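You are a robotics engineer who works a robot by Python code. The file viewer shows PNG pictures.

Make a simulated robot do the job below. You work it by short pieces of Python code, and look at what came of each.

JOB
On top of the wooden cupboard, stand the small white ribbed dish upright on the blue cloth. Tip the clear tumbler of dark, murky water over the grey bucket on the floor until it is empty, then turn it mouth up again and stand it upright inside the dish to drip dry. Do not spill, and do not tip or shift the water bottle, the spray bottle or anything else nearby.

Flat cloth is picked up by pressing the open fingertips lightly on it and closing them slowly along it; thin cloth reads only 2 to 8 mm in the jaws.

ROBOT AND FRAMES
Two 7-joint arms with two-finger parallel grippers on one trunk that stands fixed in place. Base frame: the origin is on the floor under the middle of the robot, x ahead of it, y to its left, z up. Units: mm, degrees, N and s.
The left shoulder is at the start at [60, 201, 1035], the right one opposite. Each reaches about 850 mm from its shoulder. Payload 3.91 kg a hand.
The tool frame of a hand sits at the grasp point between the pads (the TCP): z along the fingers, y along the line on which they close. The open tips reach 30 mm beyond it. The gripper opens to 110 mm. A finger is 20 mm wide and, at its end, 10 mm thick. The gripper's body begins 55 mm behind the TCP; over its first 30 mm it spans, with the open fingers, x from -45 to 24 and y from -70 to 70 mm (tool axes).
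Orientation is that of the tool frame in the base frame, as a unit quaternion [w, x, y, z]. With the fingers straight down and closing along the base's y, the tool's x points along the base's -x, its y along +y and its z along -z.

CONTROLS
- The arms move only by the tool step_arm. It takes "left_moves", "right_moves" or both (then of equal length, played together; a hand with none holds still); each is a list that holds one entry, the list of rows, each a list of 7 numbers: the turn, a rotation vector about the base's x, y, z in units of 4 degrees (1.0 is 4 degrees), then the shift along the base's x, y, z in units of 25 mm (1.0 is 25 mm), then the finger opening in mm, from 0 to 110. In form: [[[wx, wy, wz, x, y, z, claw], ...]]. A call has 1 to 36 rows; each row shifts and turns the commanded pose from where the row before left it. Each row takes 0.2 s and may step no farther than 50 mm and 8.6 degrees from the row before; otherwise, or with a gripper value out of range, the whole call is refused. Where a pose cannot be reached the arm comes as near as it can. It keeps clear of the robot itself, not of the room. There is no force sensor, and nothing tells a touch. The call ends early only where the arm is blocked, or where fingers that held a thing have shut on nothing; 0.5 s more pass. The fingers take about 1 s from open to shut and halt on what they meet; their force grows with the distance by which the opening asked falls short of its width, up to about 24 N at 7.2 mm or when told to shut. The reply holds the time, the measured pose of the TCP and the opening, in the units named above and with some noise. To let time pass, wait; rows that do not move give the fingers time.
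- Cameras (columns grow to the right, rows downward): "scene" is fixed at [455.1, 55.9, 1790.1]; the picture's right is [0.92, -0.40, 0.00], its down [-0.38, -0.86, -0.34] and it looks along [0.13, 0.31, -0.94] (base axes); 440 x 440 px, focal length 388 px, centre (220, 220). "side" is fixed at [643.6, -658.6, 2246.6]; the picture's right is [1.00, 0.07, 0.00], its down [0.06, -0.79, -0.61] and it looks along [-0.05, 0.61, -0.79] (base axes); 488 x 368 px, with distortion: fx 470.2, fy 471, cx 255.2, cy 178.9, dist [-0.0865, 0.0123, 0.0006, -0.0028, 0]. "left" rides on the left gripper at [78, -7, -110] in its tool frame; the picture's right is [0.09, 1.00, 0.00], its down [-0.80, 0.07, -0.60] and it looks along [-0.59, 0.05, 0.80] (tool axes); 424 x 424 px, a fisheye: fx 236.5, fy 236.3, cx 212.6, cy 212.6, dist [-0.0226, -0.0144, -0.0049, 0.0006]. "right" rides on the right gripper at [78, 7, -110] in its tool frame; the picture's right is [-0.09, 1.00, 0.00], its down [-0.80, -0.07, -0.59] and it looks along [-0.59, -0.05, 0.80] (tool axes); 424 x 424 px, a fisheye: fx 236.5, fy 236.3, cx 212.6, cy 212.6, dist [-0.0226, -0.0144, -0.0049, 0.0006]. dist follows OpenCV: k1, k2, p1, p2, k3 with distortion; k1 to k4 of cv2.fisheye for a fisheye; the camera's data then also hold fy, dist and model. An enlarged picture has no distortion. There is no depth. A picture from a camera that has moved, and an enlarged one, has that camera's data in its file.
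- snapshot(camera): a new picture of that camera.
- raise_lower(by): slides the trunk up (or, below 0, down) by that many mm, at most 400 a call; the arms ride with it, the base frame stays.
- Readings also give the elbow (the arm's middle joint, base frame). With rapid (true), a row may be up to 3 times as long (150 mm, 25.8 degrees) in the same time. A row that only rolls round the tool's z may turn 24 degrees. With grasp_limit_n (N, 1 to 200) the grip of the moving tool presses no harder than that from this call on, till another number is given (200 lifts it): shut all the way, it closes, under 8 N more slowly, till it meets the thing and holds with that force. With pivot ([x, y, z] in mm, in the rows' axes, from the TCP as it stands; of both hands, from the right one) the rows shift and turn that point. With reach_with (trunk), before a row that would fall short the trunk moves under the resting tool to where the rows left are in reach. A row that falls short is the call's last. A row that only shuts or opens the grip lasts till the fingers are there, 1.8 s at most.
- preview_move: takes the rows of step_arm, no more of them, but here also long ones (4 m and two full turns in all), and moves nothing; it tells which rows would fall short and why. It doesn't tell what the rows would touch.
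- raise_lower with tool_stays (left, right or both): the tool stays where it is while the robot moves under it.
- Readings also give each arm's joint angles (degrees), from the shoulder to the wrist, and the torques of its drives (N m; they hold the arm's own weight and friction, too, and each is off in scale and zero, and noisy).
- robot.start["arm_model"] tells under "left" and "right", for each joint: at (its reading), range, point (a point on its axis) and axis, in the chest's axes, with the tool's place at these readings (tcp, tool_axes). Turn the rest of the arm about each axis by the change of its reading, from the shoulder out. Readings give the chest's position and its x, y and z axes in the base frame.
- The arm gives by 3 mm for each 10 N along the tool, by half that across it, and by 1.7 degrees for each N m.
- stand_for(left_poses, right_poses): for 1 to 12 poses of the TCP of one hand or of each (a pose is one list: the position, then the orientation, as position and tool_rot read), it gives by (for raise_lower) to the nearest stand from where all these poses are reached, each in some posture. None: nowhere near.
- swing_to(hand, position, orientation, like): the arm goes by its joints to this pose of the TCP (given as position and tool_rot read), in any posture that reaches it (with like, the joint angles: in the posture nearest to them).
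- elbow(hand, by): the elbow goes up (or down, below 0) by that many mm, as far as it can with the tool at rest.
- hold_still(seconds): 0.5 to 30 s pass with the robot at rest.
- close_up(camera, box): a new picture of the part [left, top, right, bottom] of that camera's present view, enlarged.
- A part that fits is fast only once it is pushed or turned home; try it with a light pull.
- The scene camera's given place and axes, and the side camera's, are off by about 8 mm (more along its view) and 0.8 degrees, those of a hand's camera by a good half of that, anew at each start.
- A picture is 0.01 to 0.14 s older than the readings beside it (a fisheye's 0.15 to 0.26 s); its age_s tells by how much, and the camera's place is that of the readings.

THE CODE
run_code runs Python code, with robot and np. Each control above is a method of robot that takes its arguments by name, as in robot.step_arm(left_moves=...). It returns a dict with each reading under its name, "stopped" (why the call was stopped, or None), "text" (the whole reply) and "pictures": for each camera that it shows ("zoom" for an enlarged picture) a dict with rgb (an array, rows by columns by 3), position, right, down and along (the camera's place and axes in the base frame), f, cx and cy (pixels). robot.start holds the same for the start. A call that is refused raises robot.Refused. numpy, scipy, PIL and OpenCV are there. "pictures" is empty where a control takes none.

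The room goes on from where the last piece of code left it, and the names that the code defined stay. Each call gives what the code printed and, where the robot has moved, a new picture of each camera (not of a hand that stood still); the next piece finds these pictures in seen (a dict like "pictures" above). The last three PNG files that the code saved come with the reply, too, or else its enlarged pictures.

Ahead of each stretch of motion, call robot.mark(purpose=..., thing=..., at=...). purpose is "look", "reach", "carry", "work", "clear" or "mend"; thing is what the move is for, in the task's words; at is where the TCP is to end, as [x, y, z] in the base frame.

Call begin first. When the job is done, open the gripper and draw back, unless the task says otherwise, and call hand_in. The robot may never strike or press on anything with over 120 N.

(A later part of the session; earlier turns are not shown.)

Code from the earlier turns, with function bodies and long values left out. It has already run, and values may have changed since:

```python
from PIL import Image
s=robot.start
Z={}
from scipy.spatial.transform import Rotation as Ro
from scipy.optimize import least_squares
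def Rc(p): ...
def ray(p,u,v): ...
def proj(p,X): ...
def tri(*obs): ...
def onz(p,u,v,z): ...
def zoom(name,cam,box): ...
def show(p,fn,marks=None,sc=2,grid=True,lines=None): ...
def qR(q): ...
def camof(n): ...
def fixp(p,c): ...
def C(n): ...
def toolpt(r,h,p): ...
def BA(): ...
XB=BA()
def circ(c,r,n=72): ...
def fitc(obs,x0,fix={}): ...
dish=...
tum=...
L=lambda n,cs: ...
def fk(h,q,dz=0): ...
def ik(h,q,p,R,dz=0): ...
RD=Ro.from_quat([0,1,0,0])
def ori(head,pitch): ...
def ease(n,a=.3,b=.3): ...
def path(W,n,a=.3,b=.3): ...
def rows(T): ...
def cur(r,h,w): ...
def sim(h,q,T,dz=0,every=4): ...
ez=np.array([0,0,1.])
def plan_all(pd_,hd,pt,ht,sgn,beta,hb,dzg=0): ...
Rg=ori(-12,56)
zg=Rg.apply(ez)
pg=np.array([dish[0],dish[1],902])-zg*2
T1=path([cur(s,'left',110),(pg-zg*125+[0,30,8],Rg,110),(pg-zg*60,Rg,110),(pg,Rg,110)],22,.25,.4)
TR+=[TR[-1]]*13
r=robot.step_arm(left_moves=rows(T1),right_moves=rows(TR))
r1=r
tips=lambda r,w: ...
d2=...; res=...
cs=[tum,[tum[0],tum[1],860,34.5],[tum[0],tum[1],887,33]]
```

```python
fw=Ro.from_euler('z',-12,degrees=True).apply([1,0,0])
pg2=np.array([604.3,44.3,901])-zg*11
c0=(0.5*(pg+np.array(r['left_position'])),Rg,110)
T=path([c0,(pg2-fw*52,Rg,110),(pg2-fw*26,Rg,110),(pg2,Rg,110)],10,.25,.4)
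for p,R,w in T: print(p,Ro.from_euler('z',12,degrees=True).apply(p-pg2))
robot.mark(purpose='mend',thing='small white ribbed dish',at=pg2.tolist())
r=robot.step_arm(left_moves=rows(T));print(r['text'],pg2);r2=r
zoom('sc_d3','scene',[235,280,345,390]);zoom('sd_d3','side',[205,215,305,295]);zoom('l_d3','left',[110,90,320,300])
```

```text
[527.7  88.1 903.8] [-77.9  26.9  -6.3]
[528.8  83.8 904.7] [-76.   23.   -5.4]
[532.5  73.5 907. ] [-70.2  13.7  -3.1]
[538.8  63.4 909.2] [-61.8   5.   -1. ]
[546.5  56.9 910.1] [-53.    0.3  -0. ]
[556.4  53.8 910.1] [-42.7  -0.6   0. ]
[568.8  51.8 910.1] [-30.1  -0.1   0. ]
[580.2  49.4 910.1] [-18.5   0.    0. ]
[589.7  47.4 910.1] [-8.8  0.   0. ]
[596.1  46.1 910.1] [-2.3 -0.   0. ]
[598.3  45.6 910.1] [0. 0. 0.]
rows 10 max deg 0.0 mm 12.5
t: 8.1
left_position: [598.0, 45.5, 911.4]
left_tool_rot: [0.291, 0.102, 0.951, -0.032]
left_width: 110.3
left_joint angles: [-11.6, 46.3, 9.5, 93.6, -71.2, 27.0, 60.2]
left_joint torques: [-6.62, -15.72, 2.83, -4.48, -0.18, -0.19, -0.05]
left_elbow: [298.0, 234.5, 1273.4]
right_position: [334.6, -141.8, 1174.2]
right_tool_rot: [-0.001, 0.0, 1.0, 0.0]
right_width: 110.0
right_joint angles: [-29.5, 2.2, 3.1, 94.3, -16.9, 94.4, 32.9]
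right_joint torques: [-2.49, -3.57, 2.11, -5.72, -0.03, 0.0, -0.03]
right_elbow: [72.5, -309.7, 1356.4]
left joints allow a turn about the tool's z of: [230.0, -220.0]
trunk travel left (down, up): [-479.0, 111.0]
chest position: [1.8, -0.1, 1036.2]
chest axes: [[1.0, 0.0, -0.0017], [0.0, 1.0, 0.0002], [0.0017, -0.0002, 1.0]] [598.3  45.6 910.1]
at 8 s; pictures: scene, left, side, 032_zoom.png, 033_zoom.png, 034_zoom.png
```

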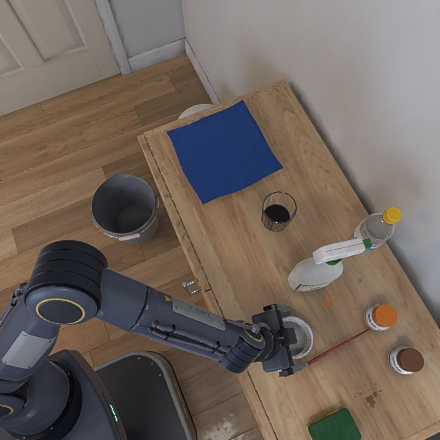

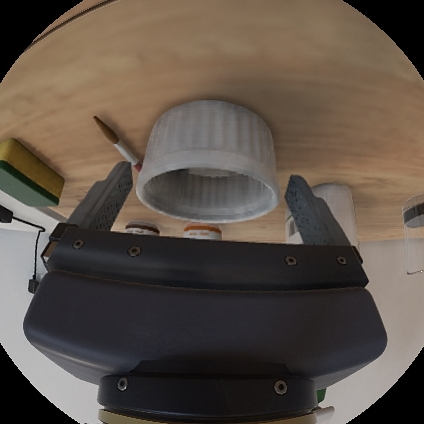

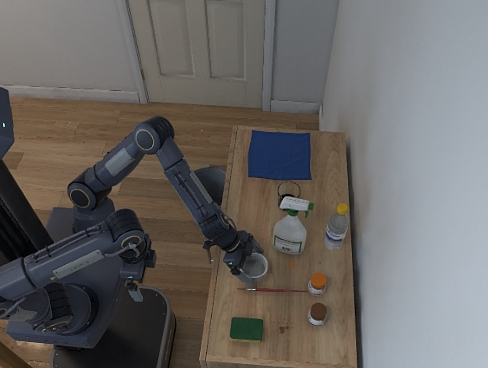

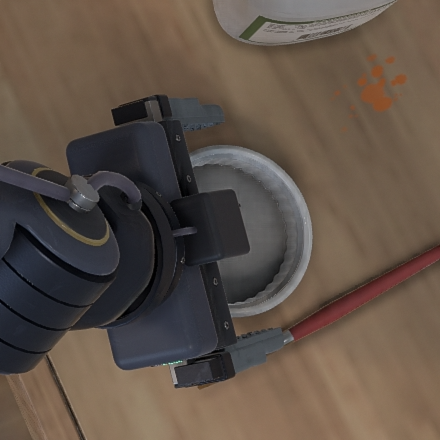

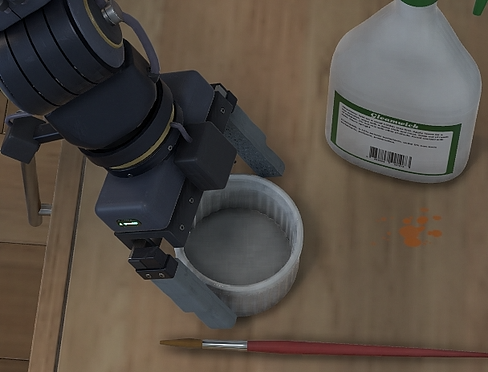

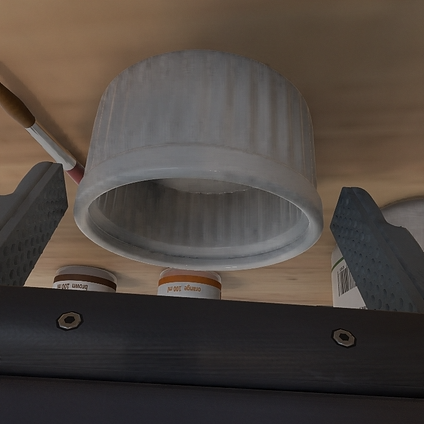

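```python
robot.mark(purpose='reach',thing='small white ribbed dish',at=pg2.tolist())
r=robot.step_arm(left_moves=[[[0,0,0,0,0,0,0]]],grasp_limit_n=20);print(r['text']);r3=r
zoom('l_d4','left',[110,90,320,300])
Rp=ori(24,56);zp=Rp.apply(ez)
DC=np.array([662,545.])
pp=np.array([DC[0],DC[1],905])-zp*11
Tc=path([(pg2,Rg,0),(pg2+[-6,4,32],Rg,0),(np.array([555,170,962.]),ori(-3,56),0),(np.array([555,350,962.]),ori(10,56),0),(pp+[-25,-35,42],ori(22,56),0),(pp+[0,0,22],Rp,0)],28,.25,.35)
for p,R,w in Tc[::2]:
    c=p+R.apply(ez)*11
    print(p,'tumb %.0f spray %.0f'%(np.linalg.norm(c[:2]-tum[:2])-85,np.linalg.norm(c[:2]-[690,158])-45-30),'finger-tumb %.0f'%min(np.linalg.norm((p+R.apply([-10,sg*58,30]))[:2]-tum[:2])-40 for sg in(-1,1)),'finger-spray %.0f'%min(np.linalg.norm((p+R.apply([-10,sg*58,30]))[:2]-[690,158])-30 for sg in(-1,1)))
sim('left',r['left_joint angles'],Tc);print(robot.preview_move(left_moves=rows(Tc+[(pp,Rp,0)]))['text'])
```

```text
t: 9.5
left_position: [597.9, 45.7, 911.9]
left_tool_rot: [0.291, 0.101, 0.951, -0.031]
left_width: 88.4
left_joint angles: [-11.4, 46.2, 9.8, 93.5, -70.9, 27.2, 59.7]
left_joint torques: [-5.65, -14.28, 2.15, -4.05, -0.07, 0.0, -0.07]
left_elbow: [298.8, 236.1, 1271.7]
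right_position: [334.5, -141.8, 1174.2]
right_tool_rot: [-0.001, 0.0, 1.0, 0.0]
right_width: 110.0
right_joint angles: [-29.5, 2.2, 3.1, 94.3, -16.9, 94.4, 32.9]
right_joint torques: [-2.38, -3.32, 2.15, -5.73, -0.07, 0.0, -0.01]
right_elbow: [72.5, -309.7, 1356.4]
left joints allow a turn about the tool's z of: [230.0, -220.0]
trunk travel left (down, up): [-479.0, 111.0]
chest position: [1.7, -0.1, 1036.3]
chest axes: [[1.0, 0.0, -0.0016], [0.0, 1.0, 0.0003], [0.0016, -0.0003, 1.0]]
[598.3  45.6 910.1] tumb 203 spray 67 finger-tumb 188 finger-spray 52
[596.3  46.2 924.2] tumb 203 spray 68 finger-tumb 188 finger-spray 53
[589.3  53.2 945.6] tumb 199 spray 67 finger-tumb 184 finger-spray 53
[572.7  90.2 956. ] tumb 173 spray 56 finger-tumb 157 finger-spray 55
[556.8 149.5 961.6] tumb 133 spray 52 finger-tumb 121 finger-spray 84
[555.  201.4 962. ] tumb 98 spray 61 finger-tumb 96 finger-spray 82
[555.  253.2 962. ] tumb 71 spray 85 finger-tumb 88 finger-spray 84
[555. 305. 962.] tumb 59 spray 121 finger-tumb 94 finger-spray 109
[555.1 354.7 962. ] tumb 64 spray 161 finger-tumb 75 finger-spray 145
[567.6 402.9 961.5] tumb 74 spray 198 finger-tumb 66 finger-spray 182
[593.2 449.3 960. ] tumb 88 spray 232 finger-tumb 72 finger-spray 220
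[619.7 489.3 957.6] tumb 109 spray 265 finger-tumb 96 finger-spray 257
[638.9 519.  952.5] tumb 131 spray 291 finger-tumb 122 finger-spray 287
[651.8 536.6 940.5] tumb 145 spray 307 finger-tumb 139 finger-spray 306
[656.4 542.5 936.1] tumb 150 spray 313 finger-tumb 145 finger-spray 312
0 [598.  46. 910.] [-11.  47.  10.  93. -71.  27.  60.] el [ 302.  235. 1270.] wr [ 486.   69. 1080.] 
4 [589.  53. 946.] [-10.  42.  13.  94. -66.  31.  55.] el [ 282.  251. 1285.] wr [ 477.   77. 1116.] 
8 [557. 150. 962.] [ -2.  30.  11. 105. -65.  28.  55.] el [ 229.  295. 1313.] wr [ 443.  159. 1132.] 
12 [555. 253. 962.] [  9.  25.  10. 105. -60.  25.  45.] el [ 201.  328. 1315.] wr [ 441.  247. 1132.] 
16 [555. 355. 962.] [ 23.  24.  12. 101. -51.  24.  33.] el [ 186.  357. 1308.] wr [ 442.  334. 1132.] 
20 [593. 449. 960.] [ 32.  31.  15.  84. -44.  30.  22.] el [ 209.  387. 1275.] wr [ 484.  414. 1130.] 
24 [639. 519. 953.] [ 35.  42.  17.  63. -41.  37.  15.] el [ 247.  408. 1227.] wr [ 533.  475. 1123.] 
28 [656. 542. 936.] [ 35.  48.  17.  55. -40.  39.  12.] el [ 265.  415. 1199.] wr [ 552.  496. 1106.] 
rows 29 max deg 2.4 mm 30.9
every row is in reach
at 10 s; pictures: scene, left, side, 037_zoom.png
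```

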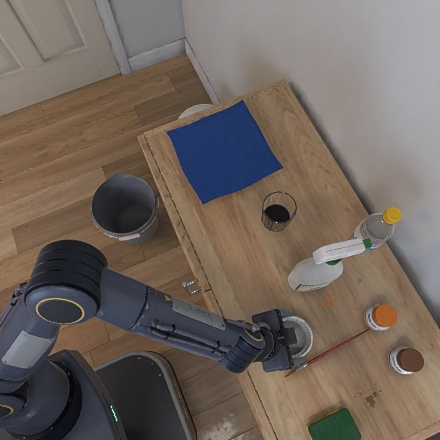

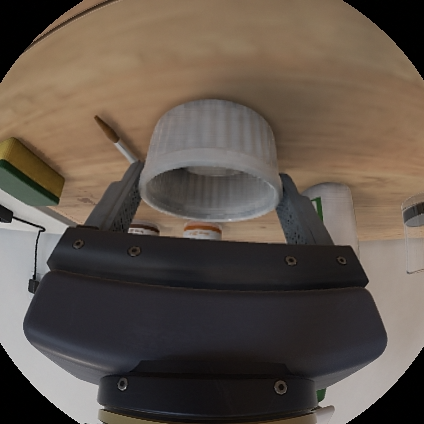

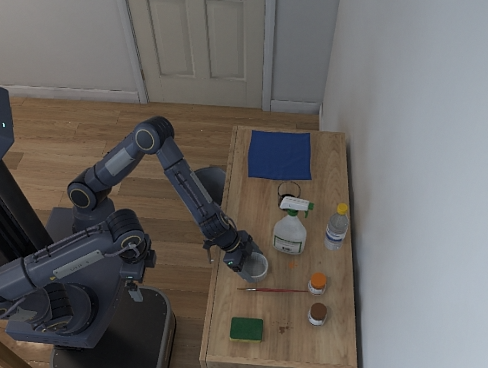

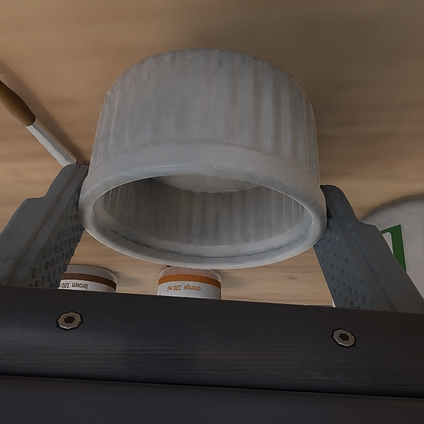

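```python
robot.mark(purpose='carry',thing='small white ribbed dish',at=pp.tolist())
r=robot.step_arm(left_moves=rows(Tc));print(r['text'],Tc[-1][0]);r4=r
zoom('l_d5','left',[110,90,320,300]);zoom('sd_d5','side',[225,110,335,195]);
```

```text
rows 28 max deg 2.4 mm 30.9
t: 16.0
left_position: [656.1, 542.5, 938.1]
left_tool_rot: [0.284, -0.198, 0.936, 0.062]
left_width: 88.4
left_joint angles: [34.7, 47.1, 16.6, 55.3, -39.1, 39.1, 12.1]
left_joint torques: [-7.0, -21.27, 2.58, -6.42, -0.08, -0.74, 0.02]
left_elbow: [266.9, 416.0, 1204.3]
right_position: [334.3, -140.5, 1173.9]
right_tool_rot: [-0.001, 0.0, 1.0, -0.001]
right_width: 110.0
right_joint angles: [-29.5, 2.2, 3.1, 94.2, -16.9, 94.5, 32.9]
right_joint torques: [-2.43, -3.28, 2.19, -5.55, -0.05, -0.02, -0.04]
right_elbow: [72.5, -309.7, 1356.4]
left joints allow a turn about the tool's z of: [190.0, -200.0]
trunk travel left (down, up): [-479.0, 111.0]
chest position: [2.1, 1.7, 1036.2]
chest axes: [[1.0, 0.0, -0.0019], [0.0, 1.0, -0.0009], [0.0019, 0.0009, 1.0]] [656.4 542.5 936.1]
at 16 s; pictures: scene, left, side, 041_zoom.png, 042_zoom.png
```

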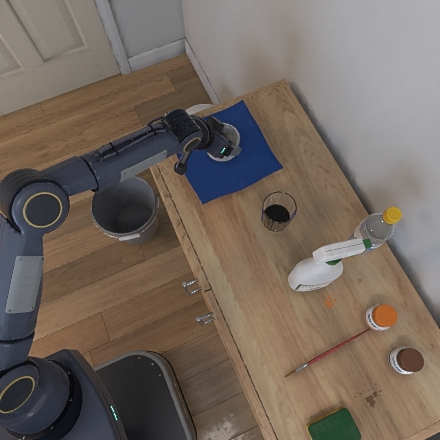

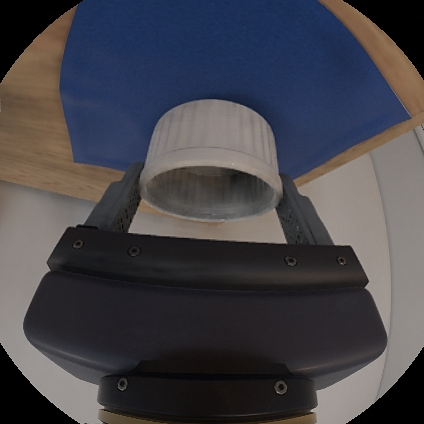

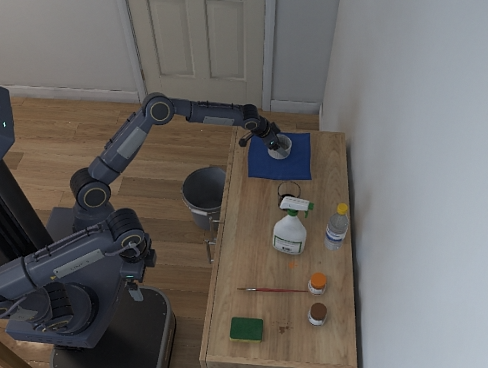

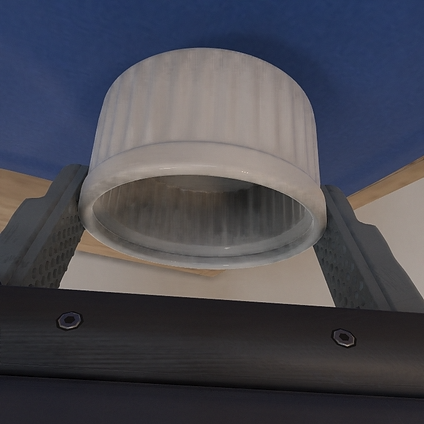

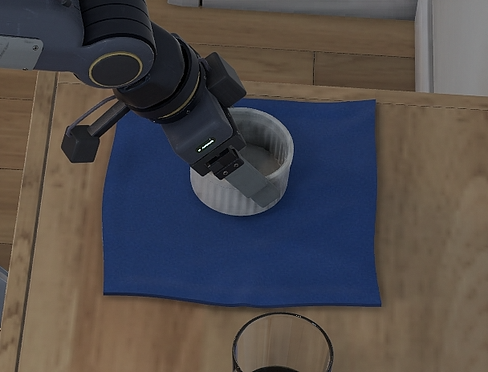

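```python
pp2=pp-[0,0,1.5]
r=robot.step_arm(left_moves=rows(path([Tc[-1],(pp2,Rp,0)],5,.2,.6)));print(r['text'],pp2);r5=r
zoom('l_d6','left',[110,90,320,300]);zoom('sd_d6','side',[225,110,335,195]);
```

```text
rows 5 max deg 0.0 mm 6.5
t: 17.3
left_position: [656.5, 541.5, 916.1]
left_tool_rot: [0.287, -0.198, 0.935, 0.062]
left_width: 88.4
left_joint angles: [34.8, 48.7, 15.4, 56.3, -39.6, 36.2, 13.0]
left_joint torques: [-5.25, -18.94, 2.05, -5.58, -0.05, -0.38, -0.11]
left_elbow: [268.0, 413.7, 1196.5]
right_position: [334.1, -140.8, 1173.9]
right_tool_rot: [-0.001, 0.0, 1.0, -0.001]
right_width: 110.0
right_joint angles: [-29.5, 2.2, 3.1, 94.2, -16.9, 94.5, 32.9]
right_joint torques: [-2.17, -3.15, 1.79, -5.39, -0.01, -0.06, -0.04]
right_elbow: [72.5, -309.7, 1356.4]
left joints allow a turn about the tool's z of: [190.0, -200.0]
trunk travel left (down, up): [-479.0, 111.0]
chest position: [1.8, 1.5, 1036.3]
chest axes: [[1.0, 0.0, -0.0017], [0.0, 1.0, -0.0006], [0.0017, 0.0006, 1.0]] [656.4 542.5 912.6]
at 17 s; pictures: scene, left, side, 045_zoom.png, 046_zoom.png
```

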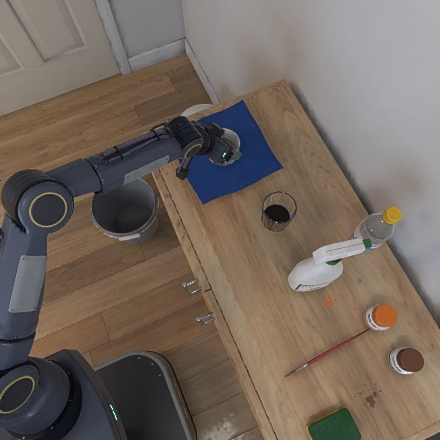

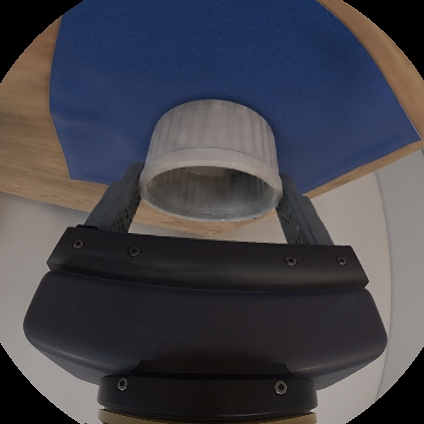

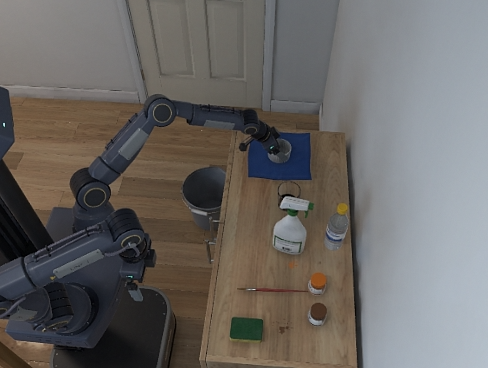

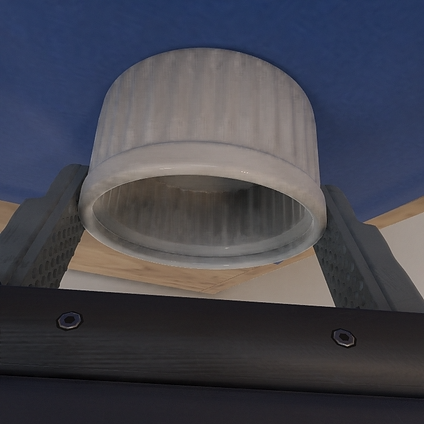

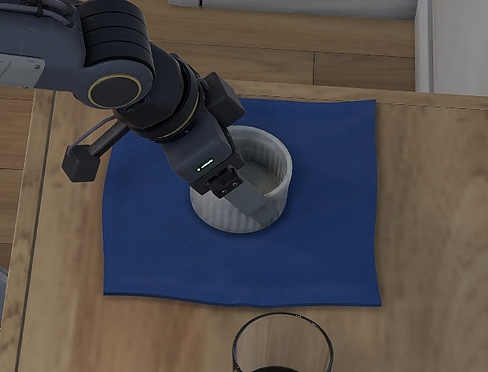

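```python
def ik3(q,p,R,j3,dz=0,h='left'):
    def f(x):
        P,Rr,pts,ax=fk(h,x,dz);return np.r_[(p-P)/300,(R*Rr.inv()).as_rotvec(),np.radians(x[2]-j3)]
    o=least_squares(f,np.array(q,float));return o.x,np.linalg.norm(o.fun)
hv=lambda a:np.array([np.cos(np.radians(a)),np.sin(np.radians(a)),0])
PT=27;HT=12
Rt=ori(HT,PT);zt=Rt.apply(ez);ptm=np.array([tum[0],tum[1],926])-8*zt
pre=ptm-115*hv(HT)+35*ez
c0=(pp2+[0,0,1.5],Rp,110)
ret=c0[0]-68*hv(24)+68*ez
Tr=path([c0,(ret,Rp,110)],7,.4,.4)
qr=sim('left',r['left_joint angles'],Tr,every=9)
for j3 in (15,25):
    print('=========',j3)
    qp,e=ik3([20,30,j3,110,50,-30,-30],pre,Rt,j3);print(qp,e)
    for t in np.linspace(0,1,9):
        P,R,pts,ax=fk('left',qr+(qp-qr)*t)
        print(np.round(P),'tip-tumb %.0f'%min(np.linalg.norm((P+R.apply([-10,sg*58,30]))[:2]-tum[:2])-40 for sg in(-1,1)),'cam',np.round(P+R.apply([87,-7,-122])),np.round(R.apply([0,1,0]),1))
    q=sim('left',qp,path([(pre,Rt,0),(ptm,Rt,0)],8),every=4)
    hb=80;beta=20
    Rb=ori(hb,PT);pb=np.array([350,770,930.])
    qb=q=sim('left',q,path([(ptm,Rt,0),(ptm+[-120,60,80],ori(22,PT),0),(np.array([440,620,990.]),ori(58,PT),0),(pb,Rb,0)],24),every=6)
    pb2=np.array([350,790,420.])
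    q=sim('left',q,path([(pb-400*ez,Rb,0),(pb2,Rb,0)],8),dz=-400,every=8)
    k=np.cross(ez,hv(hb+90-beta))
    q=sim('left',q,path([(pb2,Rb,0),(pb2,Ro.from_rotvec(k*np.radians(120))*Rb,0)],24),dz=-400,every=4)
    Rf=ori(38,PT);pf=np.array([662,545,938.5])-8*Rf.apply(ez)
    q=sim('left',qb,path([(pb,Rb,0),(pf+55*ez,Rf,0),(pf,Rf,0)],20),every=4)
```

```text
0 [656. 542. 914.] [ 35.  49.  16.  56. -39.  36.  13.] el [ 270.  415. 1192.] wr [ 552.  496. 1084.] 
7 [594. 515. 982.] [ 36.  33.  16.  74. -39.  35.  17.] el [ 208.  399. 1267.] wr [ 490.  468. 1152.] 
========= 15
[ 18.5  30.9  15.  114.8  28.  -38.1 -45.5] 1.1311028661188544e-10
[594. 515. 982.] tip-tumb 130 cam [ 469.  451. 1035.] [-0.4  0.9  0. ]
[616. 459. 977.] tip-tumb 66 cam [ 479.  417. 1019.] [-0.3  1.  -0.1]
[631. 410. 977.] tip-tumb 15 cam [ 486.  383. 1005.] [-0.2  1.  -0.2]
[639. 368. 980.] tip-tumb -9 cam [490. 350. 993.] [-0.1  1.  -0.2]
[640. 336. 982.] tip-tumb 7 cam [491. 321. 982.] [-0.1  1.  -0.2]
[636. 313. 983.] tip-tumb 28 cam [487. 296. 972.] [-0.   1.  -0.2]
[626. 298. 980.] tip-tumb 27 cam [478. 276. 962.] [-0.1  1.  -0.2]
[609. 290. 974.] tip-tumb 42 cam [463. 261. 952.] [-0.1  1.  -0.1]
[585. 289. 965.] tip-tumb 68 cam [442. 251. 943.] [-0.2  1.  -0. ]
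0 [585. 289. 965.] [ 19.  31.  15. 115.  28. -38. -45.] el [ 224.  353. 1289.] wr [ 407.  251. 1058.] 
4 [642. 301. 947.] [ 18.  39.  13. 102.  28. -34. -48.] el [ 261.  353. 1261.] wr [ 463.  263. 1040.] 
8 [698. 313. 930.] [ 17.  47.  11.  89.  30. -28. -52.] el [ 296.  347. 1229.] wr [ 519.  275. 1023.] 
0 [698. 313. 930.] [ 17.  47.  11.  89.  30. -28. -52.] el [ 296.  347. 1229.] wr [ 519.  275. 1023.] 
6 [ 601.  356. 1003.] [ 18.  26.   9. 108.  38. -30. -52.] el [ 202.  348. 1305.] wr [ 428.  295. 1096.] 
12 [ 495.  505. 1003.] [ 29.  17.   3. 114.  38. -33. -45.] el [ 146.  357. 1323.] wr [ 358.  384. 1096.] 
18 [405. 680. 974.] [ 41.  23.  -6. 101.  45. -32. -42.] el [ 161.  390. 1297.] wr [ 333.  512. 1067.] 
24 [350. 770. 930.] [ 48.  33. -11.  88.  51. -31. -40.] el [ 185.  427. 1254.] wr [ 318.  590. 1023.] 
0 [350. 770. 530.] [ 48.  33. -11.  88.  51. -31. -40.] el [185. 427. 854.] wr [318. 590. 623.] 
8 [350. 790. 420.] [ 54.  49.  -7.  80.  38. -35. -28.] el [210. 473. 771.] wr [318. 610. 513.] 
0 [350. 790. 420.] [ 54.  49.  -7.  80.  38. -35. -28.] el [210. 473. 771.] wr [318. 610. 513.] 
4 [350. 790. 420.] [ 60.  47.  -1.  81.  31. -30. -18.] el [185. 482. 777.] wr [303. 619. 523.] 
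8 [350. 790. 420.] [ 78.  47.  20.  81.  11. -21.   5.] el [110. 508. 769.] wr [263. 642. 532.] 
12 [350. 790. 420.] [100.  58.  52.  78.  -9. -11.  18.] el [ 10. 529. 705.] wr [221. 666. 521.] 
16 [350. 790. 420.] [110.  78.  79.  73. -16.   2.  19.] el [-53. 517. 593.] wr [188. 685. 490.] 
20 [350. 790. 420.] [110.  95.  96.  68. -14.  15.  17.] el [-57. 489. 502.] wr [170. 696. 448.] 
24 [350. 790. 420.] [109. 100. 102.  65. -11.  20.  16.] el [-49. 477. 473.] wr [167. 697. 428.] 
0 [350. 770. 930.] [ 48.  33. -11.  88.  51. -31. -40.] el [ 185.  427. 1254.] wr [ 318.  590. 1023.] 
4 [425. 714. 954.] [ 41.  31.  -8.  91.  50. -31. -45.] el [ 191.  406. 1270.] wr [ 362.  542. 1047.] 
8 [549. 621. 984.] [ 29.  32.  -5.  88.  54. -28. -56.] el [ 216.  382. 1275.] wr [ 438.  476. 1077.] 
12 [628. 562. 995.] [ 23.  36.  -4.  81.  60. -23. -65.] el [ 245.  368. 1264.] wr [ 492.  440. 1089.] 
16 [656. 541. 997.] [ 21.  39.  -4.  77.  62. -21. -69.] el [ 258.  362. 1258.] wr [ 513.  428. 1090.] 
20 [656. 541. 942.] [ 26.  44.   1.  78.  47. -25. -57.] el [ 272.  380. 1228.] wr [ 513.  428. 1035.] 
========= 25
[ 26.5  32.4  25.  114.8  30.4 -40.5 -52.1] 7.049748964560601e-13
[594. 515. 982.] tip-tumb 130 cam [ 469.  451. 1035.] [-0.4  0.9  0. ]
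[617. 459. 977.] tip-tumb 65 cam [ 479.  418. 1018.] [-0.3  1.  -0.1]
[633. 409. 978.] tip-tumb 13 cam [ 487.  384. 1004.] [-0.1  1.  -0.2]
[641. 367. 982.] tip-tumb -10 cam [492. 351. 992.] [-0.1  1.  -0.2]
[643. 335. 986.] tip-tumb 7 cam [494. 322. 981.] [-0.   1.  -0.2]
[639. 313. 987.] tip-tumb 26 cam [490. 297. 972.] [-0.   1.  -0.2]
[628. 298. 984.] tip-tumb 25 cam [481. 276. 962.] [-0.1  1.  -0.2]
[610. 291. 976.] tip-tumb 40 cam [465. 261. 952.] [-0.1  1.  -0.1]
[585. 289. 965.] tip-tumb 68 cam [442. 251. 943.] [-0.2  1.  -0. ]
0 [585. 289. 965.] [ 26.  32.  25. 115.  30. -40. -52.] el [ 222.  375. 1276.] wr [ 407.  251. 1058.] 
4 [642. 301. 947.] [ 25.  40.  23. 102.  31. -36. -56.] el [ 258.  376. 1247.] wr [ 463.  263. 1040.] 
8 [698. 313. 930.] [ 23.  48.  20.  89.  33. -31. -60.] el [ 292.  369. 1215.] wr [ 519.  275. 1023.] 
0 [698. 313. 930.] [ 23.  48.  20.  89.  33. -31. -60.] el [ 292.  369. 1215.] wr [ 519.  275. 1023.] 
6 [ 601.  356. 1003.] [ 26.  27.  20. 108.  41. -33. -58.] el [ 199.  369. 1294.] wr [ 428.  295. 1096.] 
12 [ 495.  505. 1003.] [ 39.  17.  15. 114.  40. -35. -49.] el [ 138.  372. 1317.] wr [ 358.  384. 1096.] 
18 [405. 680. 974.] [ 50.  23.   6. 101.  46. -35. -47.] el [ 146.  404. 1292.] wr [ 333.  512. 1067.] 
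24 [350. 770. 930.] [ 56.  33.   1.  88.  51. -35. -46.] el [ 163.  442. 1250.] wr [ 318.  590. 1023.] 
0 [350. 770. 530.] [ 56.  33.   1.  88.  51. -35. -46.] el [163. 442. 850.] wr [318. 590. 623.] 
8 [350. 790. 420.] [ 61.  49.   3.  80.  38. -38. -34.] el [186. 486. 767.] wr [318. 610. 513.] 
0 [350. 790. 420.] [ 61.  49.   3.  80.  38. -38. -34.] el [186. 486. 767.] wr [318. 610. 513.] 
4 [350. 790. 420.] [ 65.  48.   8.  81.  33. -33. -25.] el [164. 493. 772.] wr [303. 619. 523.] 
8 [350. 790. 420.] [ 82.  48.  27.  81.  15. -22.  -4.] el [ 95. 513. 761.] wr [263. 642. 532.] 
12 [350. 790. 420.] [101.  60.  55.  78.  -1. -11.   8.] el [  3. 529. 697.] wr [221. 666. 521.] 
16 [350. 790. 420.] [110.  78.  78.  73.  -7.   2.  10.] el [-53. 517. 595.] wr [188. 685. 490.] 
20 [350. 790. 420.] [111.  93.  93.  68.  -4.  14.   9.] el [-58. 493. 512.] wr [170. 696. 448.] 
24 [350. 790. 420.] [110.  98.  98.  65.  -1.  19.   9.] el [-51. 482. 484.] wr [167. 697. 428.] 
0 [350. 770. 930.] [ 56.  33.   1.  88.  51. -35. -46.] el [ 163.  442. 1250.] wr [ 318.  590. 1023.] 
4 [425. 714. 954.] [ 49.  31.   4.  91.  51. -35. -50.] el [ 172.  423. 1264.] wr [ 362.  542. 1047.] 
8 [549. 621. 984.] [ 38.  32.   8.  88.  55. -32. -62.] el [ 201.  404. 1267.] wr [ 438.  476. 1077.] 
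12 [628. 562. 995.] [ 31.  37.   9.  81.  59. -28. -72.] el [ 232.  393. 1255.] wr [ 492.  440. 1089.] 
16 [656. 541. 997.] [ 29.  39.   9.  77.  62. -26. -76.] el [ 246.  388. 1247.] wr [ 513.  428. 1090.] 
20 [656. 541. 942.] [ 32.  45.  12.  78.  48. -29. -64.] el [ 261.  403. 1218.] wr [ 513.  428. 1035.]
at 17 s; pictures: none, as the robot has not moved
```

```python
print('check of my IK against the first move');sim('left',s['left_joint angles'],T1,every=99);print(r1['left_joint angles'])
qp,e=ik3([20,30,18,110,50,-30,-30],pre,Rt,17)
# positions: one flowing curve; wrist joints blended on the way
Wp=[c0,(c0[0]-30*hv(24)+36*ez,Rp,110),(np.array([572,485,992.]),Rp,110),(np.array([548,380,995.]),Rp,110),(np.array([556,300,980.]),Rp,110),(pre,Rp,110)]
Tp=path(Wp,24,.3,.3)
PP=np.array([t[0] for t in Tp]);arc=np.r_[0,np.cumsum(np.linalg.norm(np.diff(PP,axis=0),axis=1))]
i0=int(np.searchsorted(arc,45));q=np.array(r['left_joint angles'])
for i in range(i0+1): q,e=ik('left',q,PP[i],Rp)
q0=q.copy();T2=Tp[:i0+1]
for i in range(i0+1,len(PP)):
    t=(arc[i]-arc[i0])/(arc[-1]-arc[i0]);t=.5*t+.5*t*t*(3-2*t)
    qq=q0+(qp-q0)*t
    def f(x):
        y=qq.copy();y[[0,1,3]]=x;return fk('left',y)[0]-PP[i]
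    qq[[0,1,3]]=least_squares(f,qq[[0,1,3]]).x
    T2.append((PP[i],fk('left',qq)[1],110))
T2[-1]=(pre,Rt,110)
for P,R,w in T2[::2]: print(np.round(P),'tip-tumb %.0f'%min(np.linalg.norm((P+R.apply([-10,sg*58,30]))[:2]-tum[:2])-40 for sg in(-1,1)),'tips',np.round(P+R.apply([10,58,30])),'cam',np.round(P+R.apply([87,-7,-122])),np.round(R.apply([0,1,0]),2).tolist())
sim('left',r['left_joint angles'],T2,every=2)
print(robot.preview_move(left_moves=rows(T2))['text'])
```

```text
check of my IK against the first move
0 [ 417.  454. 1133.] [ 20.  13.  -1.  70. -18.  90. -22.] el [ 129.  337. 1337.] wr [ 418.  454. 1338.] 
22 [528.  89. 904.] [-14.  37.   2. 111. -86.  19.  77.] el [ 258.  249. 1305.] wr [ 416.  112. 1074.] 
[-13.4, 36.7, 2.6, 111.3, -86.7, 19.6, 78.1]
[656. 542. 914.] tip-tumb 145 tips [641. 599. 884.] cam [531. 479. 967.] [-0.41, 0.91, -0.0]
[652. 541. 921.] tip-tumb 144 tips [636. 597. 891.] cam [526. 478. 974.] [-0.41, 0.91, -0.0]
[639. 535. 939.] tip-tumb 139 tips [623. 592. 909.] cam [513. 472. 992.] [-0.41, 0.91, -0.0]
[617. 523. 961.] tip-tumb 130 tips [603. 580. 930.] cam [ 488.  464. 1011.] [-0.38, 0.92, -0.01]
[588. 504. 984.] tip-tumb 120 tips [580. 561. 951.] cam [ 452.  453. 1024.] [-0.32, 0.95, -0.05]
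[569. 478. 992.] tip-tumb 108 tips [567. 535. 959.] cam [ 429.  434. 1022.] [-0.27, 0.96, -0.09]
[557. 444. 994.] tip-tumb 92 tips [561. 500. 960.] cam [ 413.  405. 1010.] [-0.22, 0.97, -0.11]
[550. 404. 995.] tip-tumb 80 tips [557. 461. 963.] cam [404. 368. 996.] [-0.19, 0.97, -0.12]
[548. 365. 994.] tip-tumb 76 tips [558. 423. 965.] cam [403. 329. 983.] [-0.18, 0.98, -0.1]
[551. 322. 988.] tip-tumb 81 tips [563. 382. 962.] cam [406. 288. 969.] [-0.18, 0.98, -0.05]
[557. 298. 979.] tip-tumb 87 tips [569. 359. 955.] cam [412. 265. 959.] [-0.17, 0.98, -0.02]
[576. 290. 969.] tip-tumb 74 tips [587. 351. 946.] cam [432. 254. 947.] [-0.2, 0.98, -0.0]
[585. 289. 965.] tip-tumb 68 tips [595. 350. 942.] cam [442. 251. 943.] [-0.21, 0.98, -0.0]
0 [656. 542. 914.] [ 35.  49.  16.  56. -39.  36.  13.] el [ 270.  415. 1192.] wr [ 552.  496. 1084.] 
2 [652. 541. 921.] [ 35.  48.  16.  57. -39.  36.  13.] el [ 265.  415. 1199.] wr [ 547.  494. 1091.] 
4 [639. 535. 939.] [ 35.  44.  16.  61. -39.  36.  14.] el [ 252.  412. 1218.] wr [ 534.  489. 1109.] 
6 [617. 523. 961.] [ 37.  38.  17.  69. -38.  34.  14.] el [ 226.  410. 1244.] wr [ 507.  480. 1129.] 
8 [588. 504. 984.] [ 42.  30.  21.  81. -35.  26.  10.] el [ 185.  409. 1271.] wr [ 462.  470. 1143.] 
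10 [569. 478. 992.] [ 46.  25.  25.  90. -33.  18.   8.] el [ 159.  404. 1287.] wr [ 430.  453. 1141.] 
12 [557. 444. 994.] [ 46.  21.  24. 100. -34.   8.  10.] el [ 145.  393. 1300.] wr [ 404.  425. 1129.] 
14 [550. 404. 995.] [ 28.  18.   4. 109. -32.  -7.  13.] el [ 152.  357. 1321.] wr [ 383.  385. 1113.] 
16 [548. 365. 994.] [  7.  19. -14. 115. -15. -17.   2.] el [ 166.  324. 1332.] wr [ 374.  342. 1099.] 
18 [551. 322. 988.] [ -6.  22. -22. 119.  -1. -26.  -9.] el [ 186.  297. 1335.] wr [ 373.  295. 1085.] 
20 [557. 298. 979.] [-11.  26. -24. 120.   6. -29. -13.] el [ 202.  279. 1332.] wr [ 378.  269. 1075.] 
22 [576. 290. 969.] [-14.  30. -25. 117.  11. -31. -14.] el [ 226.  263. 1323.] wr [ 398.  255. 1063.] 
24 [585. 289. 965.] [-14.  33. -26. 115.  13. -31. -15.] el [ 236.  257. 1319.] wr [ 407.  251. 1058.] 
rows 24 max deg 3.1 mm 21.8
every row is in reach
at 17 s; pictures: scene, side
```

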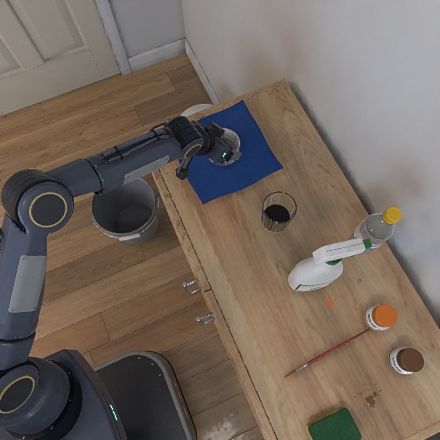

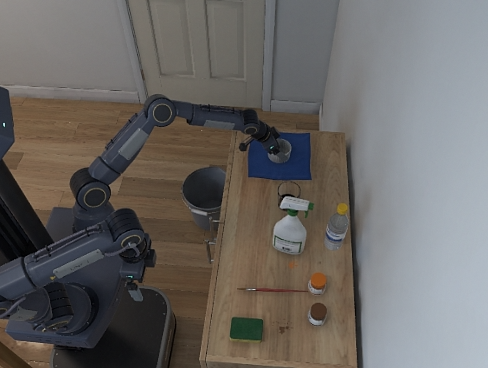

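```python
def simq(h,q,T,dz=0):
    Q=[];E=[]
    for p,R,w in T:
        q,e=ik(h,q,p,R,dz);Q.append(q.copy());E.append(fk(h,q,dz)[2][3])
    return np.array(Q),np.array(E)
def mk(bump):
    T=Tp[:i0+1]
    for i in range(i0+1,len(PP)):
        t=(arc[i]-arc[i0])/(arc[-1]-arc[i0]);t=.5*t+.5*t*t*(3-2*t)
        T.append((PP[i],ori(24+(HT-24)*t+bump*4*t*(1-t),56+(PT-56)*t),110))
    return T
for b in (-10,-5,0,5,10,15):
    Q,E=simq('left',r['left_joint angles'],mk(b));print(b,Q[-1],E[-1],'maxstep',np.abs(np.diff(Q,axis=0)).max(0),'min|j6|',np.abs(Q[:,5]).min().round())
```

```text
-10 [-28.7  38.5 -45.1 114.9   0.3 -30.1   7. ] [ 244.4  196.9 1318.7] maxstep [17.6  4.  18.7  5.5  9.9  6.7  5.8] min|j6| 1.0
-5 [-38.4  47.2 -60.2 114.9 -13.  -31.4  30. ] [ 254.1  135.3 1304.1] maxstep [21.9  4.3 24.5  5.7  8.8  8.5  9.1] min|j6| 3.0
0 [-43.9  56.8 -71.3 114.9 -23.3 -35.   49.9] [ 263.7   80.6 1276.6] maxstep [30.3  7.2 37.   5.8 13.  14.3 16.8] min|j6| 5.0
5 [  10.    30.1    4.4  114.8 -155.    36.   141.6] [ 226.7  329.1 1300.4] maxstep [12.1  4.2 12.5  5.8 28.   4.9 28.3] min|j6| 9.0
10 [   6.9   30.     0.6  114.8 -156.2   35.3  144.2] [ 227.7  320.7 1303.7] maxstep [ 8.   4.2  7.6  5.9 17.5  3.7 19. ] min|j6| 14.0
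15 [   4.7   30.1   -2.   114.8 -157.1   34.8  146. ] [ 228.4  314.7 1305.8] maxstep [ 7.   4.2  6.   5.9 13.3  2.9 15.3] min|j6| 20.0
at 17 s; pictures: none, as the robot has not moved
```

```python
HT=12
for back,up,pb_,pu in [(100,85,135,45),(110,95,140,50),(120,100,145,55)]:
    ret=c0[0]-back*hv(24)+up*ez;pre=ptm-pb_*hv(HT)+pu*ez
    Rr=ori(22,50)
    Tr=path([c0,(c0[0]-32*hv(24)+40*ez,Rp,110),(ret,Rr,110)],9,.4,.4)
    Q,E=simq('left',r['left_joint angles'],Tr);qr=Q[-1]
    qp,e=ik3([20,30,18,110,50,-30,-30],pre,Rt,18)
    print(ret,pre,qr,qp)
    for t in np.linspace(0.25,.75,5):
        P,R,pts,ax=fk('left',qr+(qp-qr)*t)
        print('  ',np.round(P),'tip-tumb %.0f'%min(np.linalg.norm((P+R.apply([-10,sg*58,30]))[:2]-tum[:2])-40 for sg in(-1,1)),'right tip',np.round(P+R.apply([10,-58,30])))
```

```text
[565.  501.8 999.1] [565.7 284.8 974.6] [ 37.6  24.6  14.8  86.6 -40.6  24.5  18.7] [ 20.4  27.7  18.  118.8  29.5 -39.3 -46.7]
   [599. 403. 995.] tip-tumb 36 right tip [625. 345. 976.]
   [607. 365. 997.] tip-tumb 22 right tip [631. 305. 982.]
   [610. 335. 999.] tip-tumb 30 right tip [634. 275. 985.]
   [607. 312. 998.] tip-tumb 45 right tip [633. 253. 985.]
   [599. 297. 994.] tip-tumb 51 right tip [627. 239. 980.]
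[ 555.9  497.8 1009.1] [560.8 283.8 979.6] [ 38.1  22.3  15.4  88.4 -39.9  25.   18.3] [ 20.1  26.4  18.  119.7  30.2 -39.  -46.8]
   [ 591.  400. 1004.] tip-tumb 42 right tip [617. 342. 985.]
   [ 600.  362. 1005.] tip-tumb 30 right tip [624. 303. 990.]
   [ 603.  332. 1006.] tip-tumb 38 right tip [627. 272. 993.]
   [ 601.  310. 1005.] tip-tumb 51 right tip [626. 251. 992.]
   [ 593.  296. 1000.] tip-tumb 55 right tip [621. 238. 986.]
[ 546.8  493.7 1014.1] [555.9 282.7 984.6] [ 38.4  20.4  15.7  90.4 -39.5  24.8  18.4] [ 19.8  25.1  18.  120.6  31.  -38.7 -47.1]
   [ 583.  397. 1009.] tip-tumb 49 right tip [608. 339. 990.]
   [ 592.  360. 1010.] tip-tumb 38 right tip [616. 300. 995.]
   [ 595.  330. 1011.] tip-tumb 45 right tip [620. 270. 998.]
   [ 594.  309. 1010.] tip-tumb 58 right tip [620. 249. 997.]
   [ 587.  294. 1005.] tip-tumb 60 right tip [615. 236. 991.]
at 17 s; pictures: none, as the robot has not moved
```

```python
ret=c0[0]-115*hv(24)+97*ez;pre=ptm-142*hv(HT)+50*ez
Tr=path([c0,(c0[0]-32*hv(24)+40*ez,Rp,110),(ret,Rr,110)],9,.45,.3)
robot.mark(purpose='clear',thing='small white ribbed dish',at=ret.tolist())
r=robot.step_arm(left_moves=[[[0,0,0,0,0,0,110]]+rows(Tr)[0]]);print(r['text'],ret);r6=r
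zoom('l_d7','left',[150,130,270,250])
def wq(R):
    x,y,z,w=R.as_quat();return [float(w),float(x),float(y),float(z)]
if r['stopped'] is None and np.linalg.norm(np.array(r['left_position'])-ret)<6:
    qp,e=ik3([20,30,18,110,50,-30,-30],pre,Rt,18)
    robot.mark(purpose='reach',thing='clear tumbler',at=ptm.tolist())
    r=robot.swing_to(hand='left',position=pre.tolist(),orientation=wq(Rt),like=qp.tolist());print(r['text'],pre,qp);r7=r
    zoom('l_t2','left',[150,130,270,250]);zoom('sc_t2','scene',[240,172,320,252])
```

```text
rows 9 max deg 1.9 mm 22.9
t: 20.2
left_position: [551.6, 494.8, 1009.9]
left_tool_rot: [0.334, -0.181, 0.923, 0.067]
left_width: 110.1
left_joint angles: [38.7, 21.2, 16.4, 89.7, -41.1, 25.1, 19.6]
left_joint torques: [-4.47, -14.52, 2.33, -5.61, 0.0, -0.5, -0.08]
left_elbow: [157.7, 382.1, 1304.3]
right_position: [334.5, -140.8, 1173.8]
right_tool_rot: [-0.001, 0.0, 1.0, -0.001]
right_width: 110.0
right_joint angles: [-29.5, 2.3, 3.0, 94.2, -16.9, 94.4, 32.9]
right_joint torques: [-2.46, -3.87, 2.25, -5.35, -0.02, -0.06, -0.04]
right_elbow: [72.2, -313.4, 1354.8]
left joints allow a turn about the tool's z of: [210.0, -230.0]
trunk travel left (down, up): [-479.0, 111.0]
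chest position: [1.6, 1.5, 1036.7]
chest axes: [[1.0, 0.0, -0.0014], [0.0, 1.0, -0.0006], [0.0014, 0.0006, 1.0]] [ 551.3  495.7 1011.1]
t: 23.0
left_position: [558.7, 283.4, 981.1]
left_tool_rot: [0.519, -0.087, 0.849, 0.052]
left_width: 110.1
left_joint angles: [20.2, 25.6, 18.1, 120.4, 30.1, -38.8, -46.6]
left_joint torques: [-4.63, -12.81, 2.22, -4.11, -0.56, -0.56, 0.06]
left_elbow: [198.0, 352.4, 1303.7]
right_position: [334.6, -141.7, 1174.8]
right_tool_rot: [-0.001, 0.0, 1.0, 0.0]
right_width: 110.0
right_joint angles: [-29.5, 2.3, 3.1, 94.1, -16.9, 94.5, 32.9]
right_joint torques: [-2.37, -3.63, 2.04, -5.34, -0.04, 0.0, -0.02]
right_elbow: [72.2, -313.4, 1354.8]
trunk travel left (down, up): [-479.0, 111.0]
chest position: [1.1, 2.0, 1035.3]
chest axes: [[1.0, 0.0, -0.0014], [0.0, 1.0, -0.0003], [0.0014, 0.0003, 1.0]] [558.9 283.3 979.6] [ 20.1  26.2  18.  120.1  30.1 -39.2 -46.6]
at 23 s; pictures: scene, left, side, 051_zoom.png, 053_zoom.png, 054_zoom.png
```

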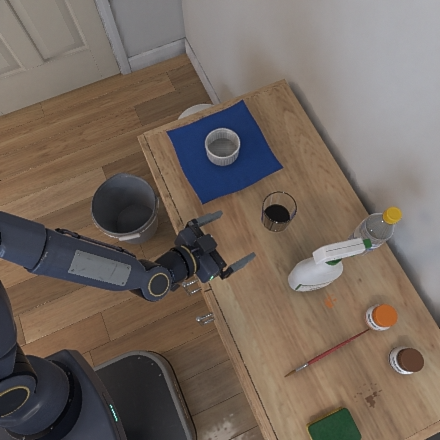

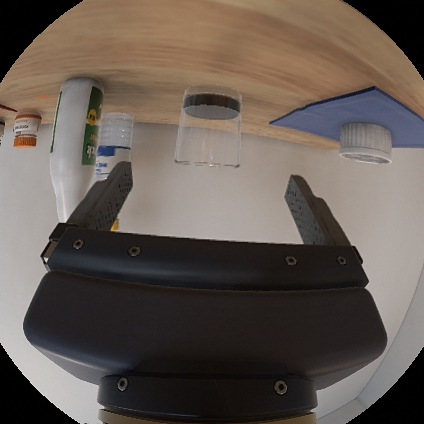

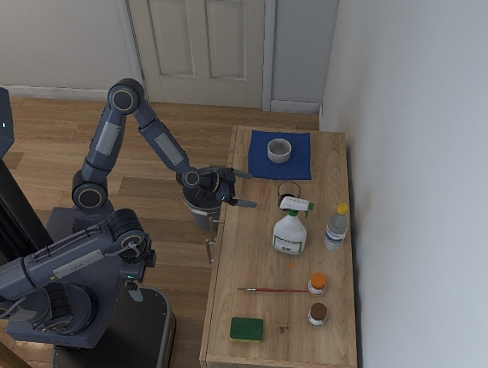

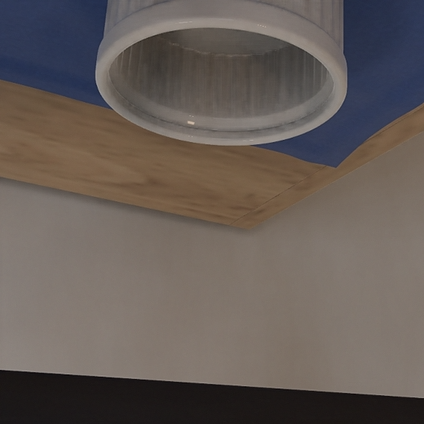

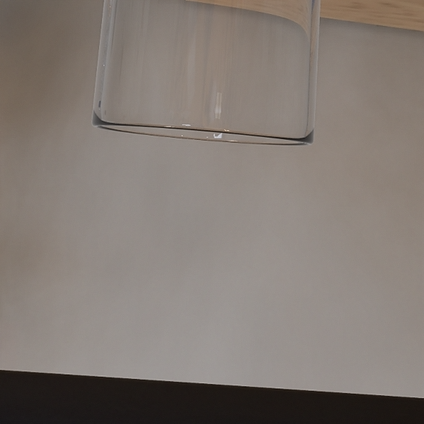

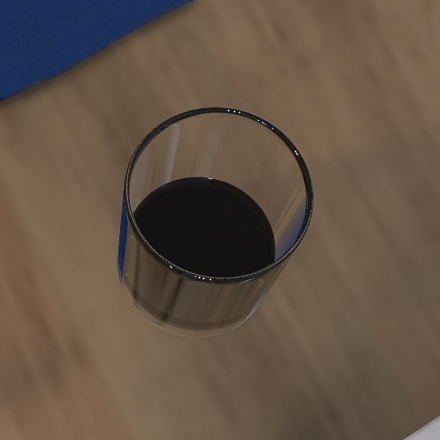

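```python
zoom('l_t3','left',[160,75,260,175]);zoom('l_d8','left',[325,105,405,185]);zoom('sc_d8','scene',[186,110,260,184]);zoom('sd_d8','side',[239,121,319,181]);zoom('sc_b2','scene',[75,160,175,260])
cs=[[tum[0],tum[1],953,39.5],[tum[0],tum[1],860,35.5],[tum[0],tum[1],887,33]]
a=show(C('l_t3'),None,lines=L('l_t3',cs));b=show(C('l_t3'),None);Image.fromarray(np.hstack([b,a])).save('a.png')
cs=[[662,545,910,45],[662,545,864,41]]
a=show(C('sc_d8'),None);b=show(C('sd_d8'),None);Image.fromarray(np.hstack([a[:744,:800],b[:,:800]])).save('b.png')
a=show(C('l_d8'),None,lines=L('l_d8',cs));b=show(C('l_d7'),None,lines=L('l_d7',cs));Image.fromarray(np.hstack([a,b])).save('c.png')
```

```text
at 23 s; pictures: a.png, b.png, c.png
```

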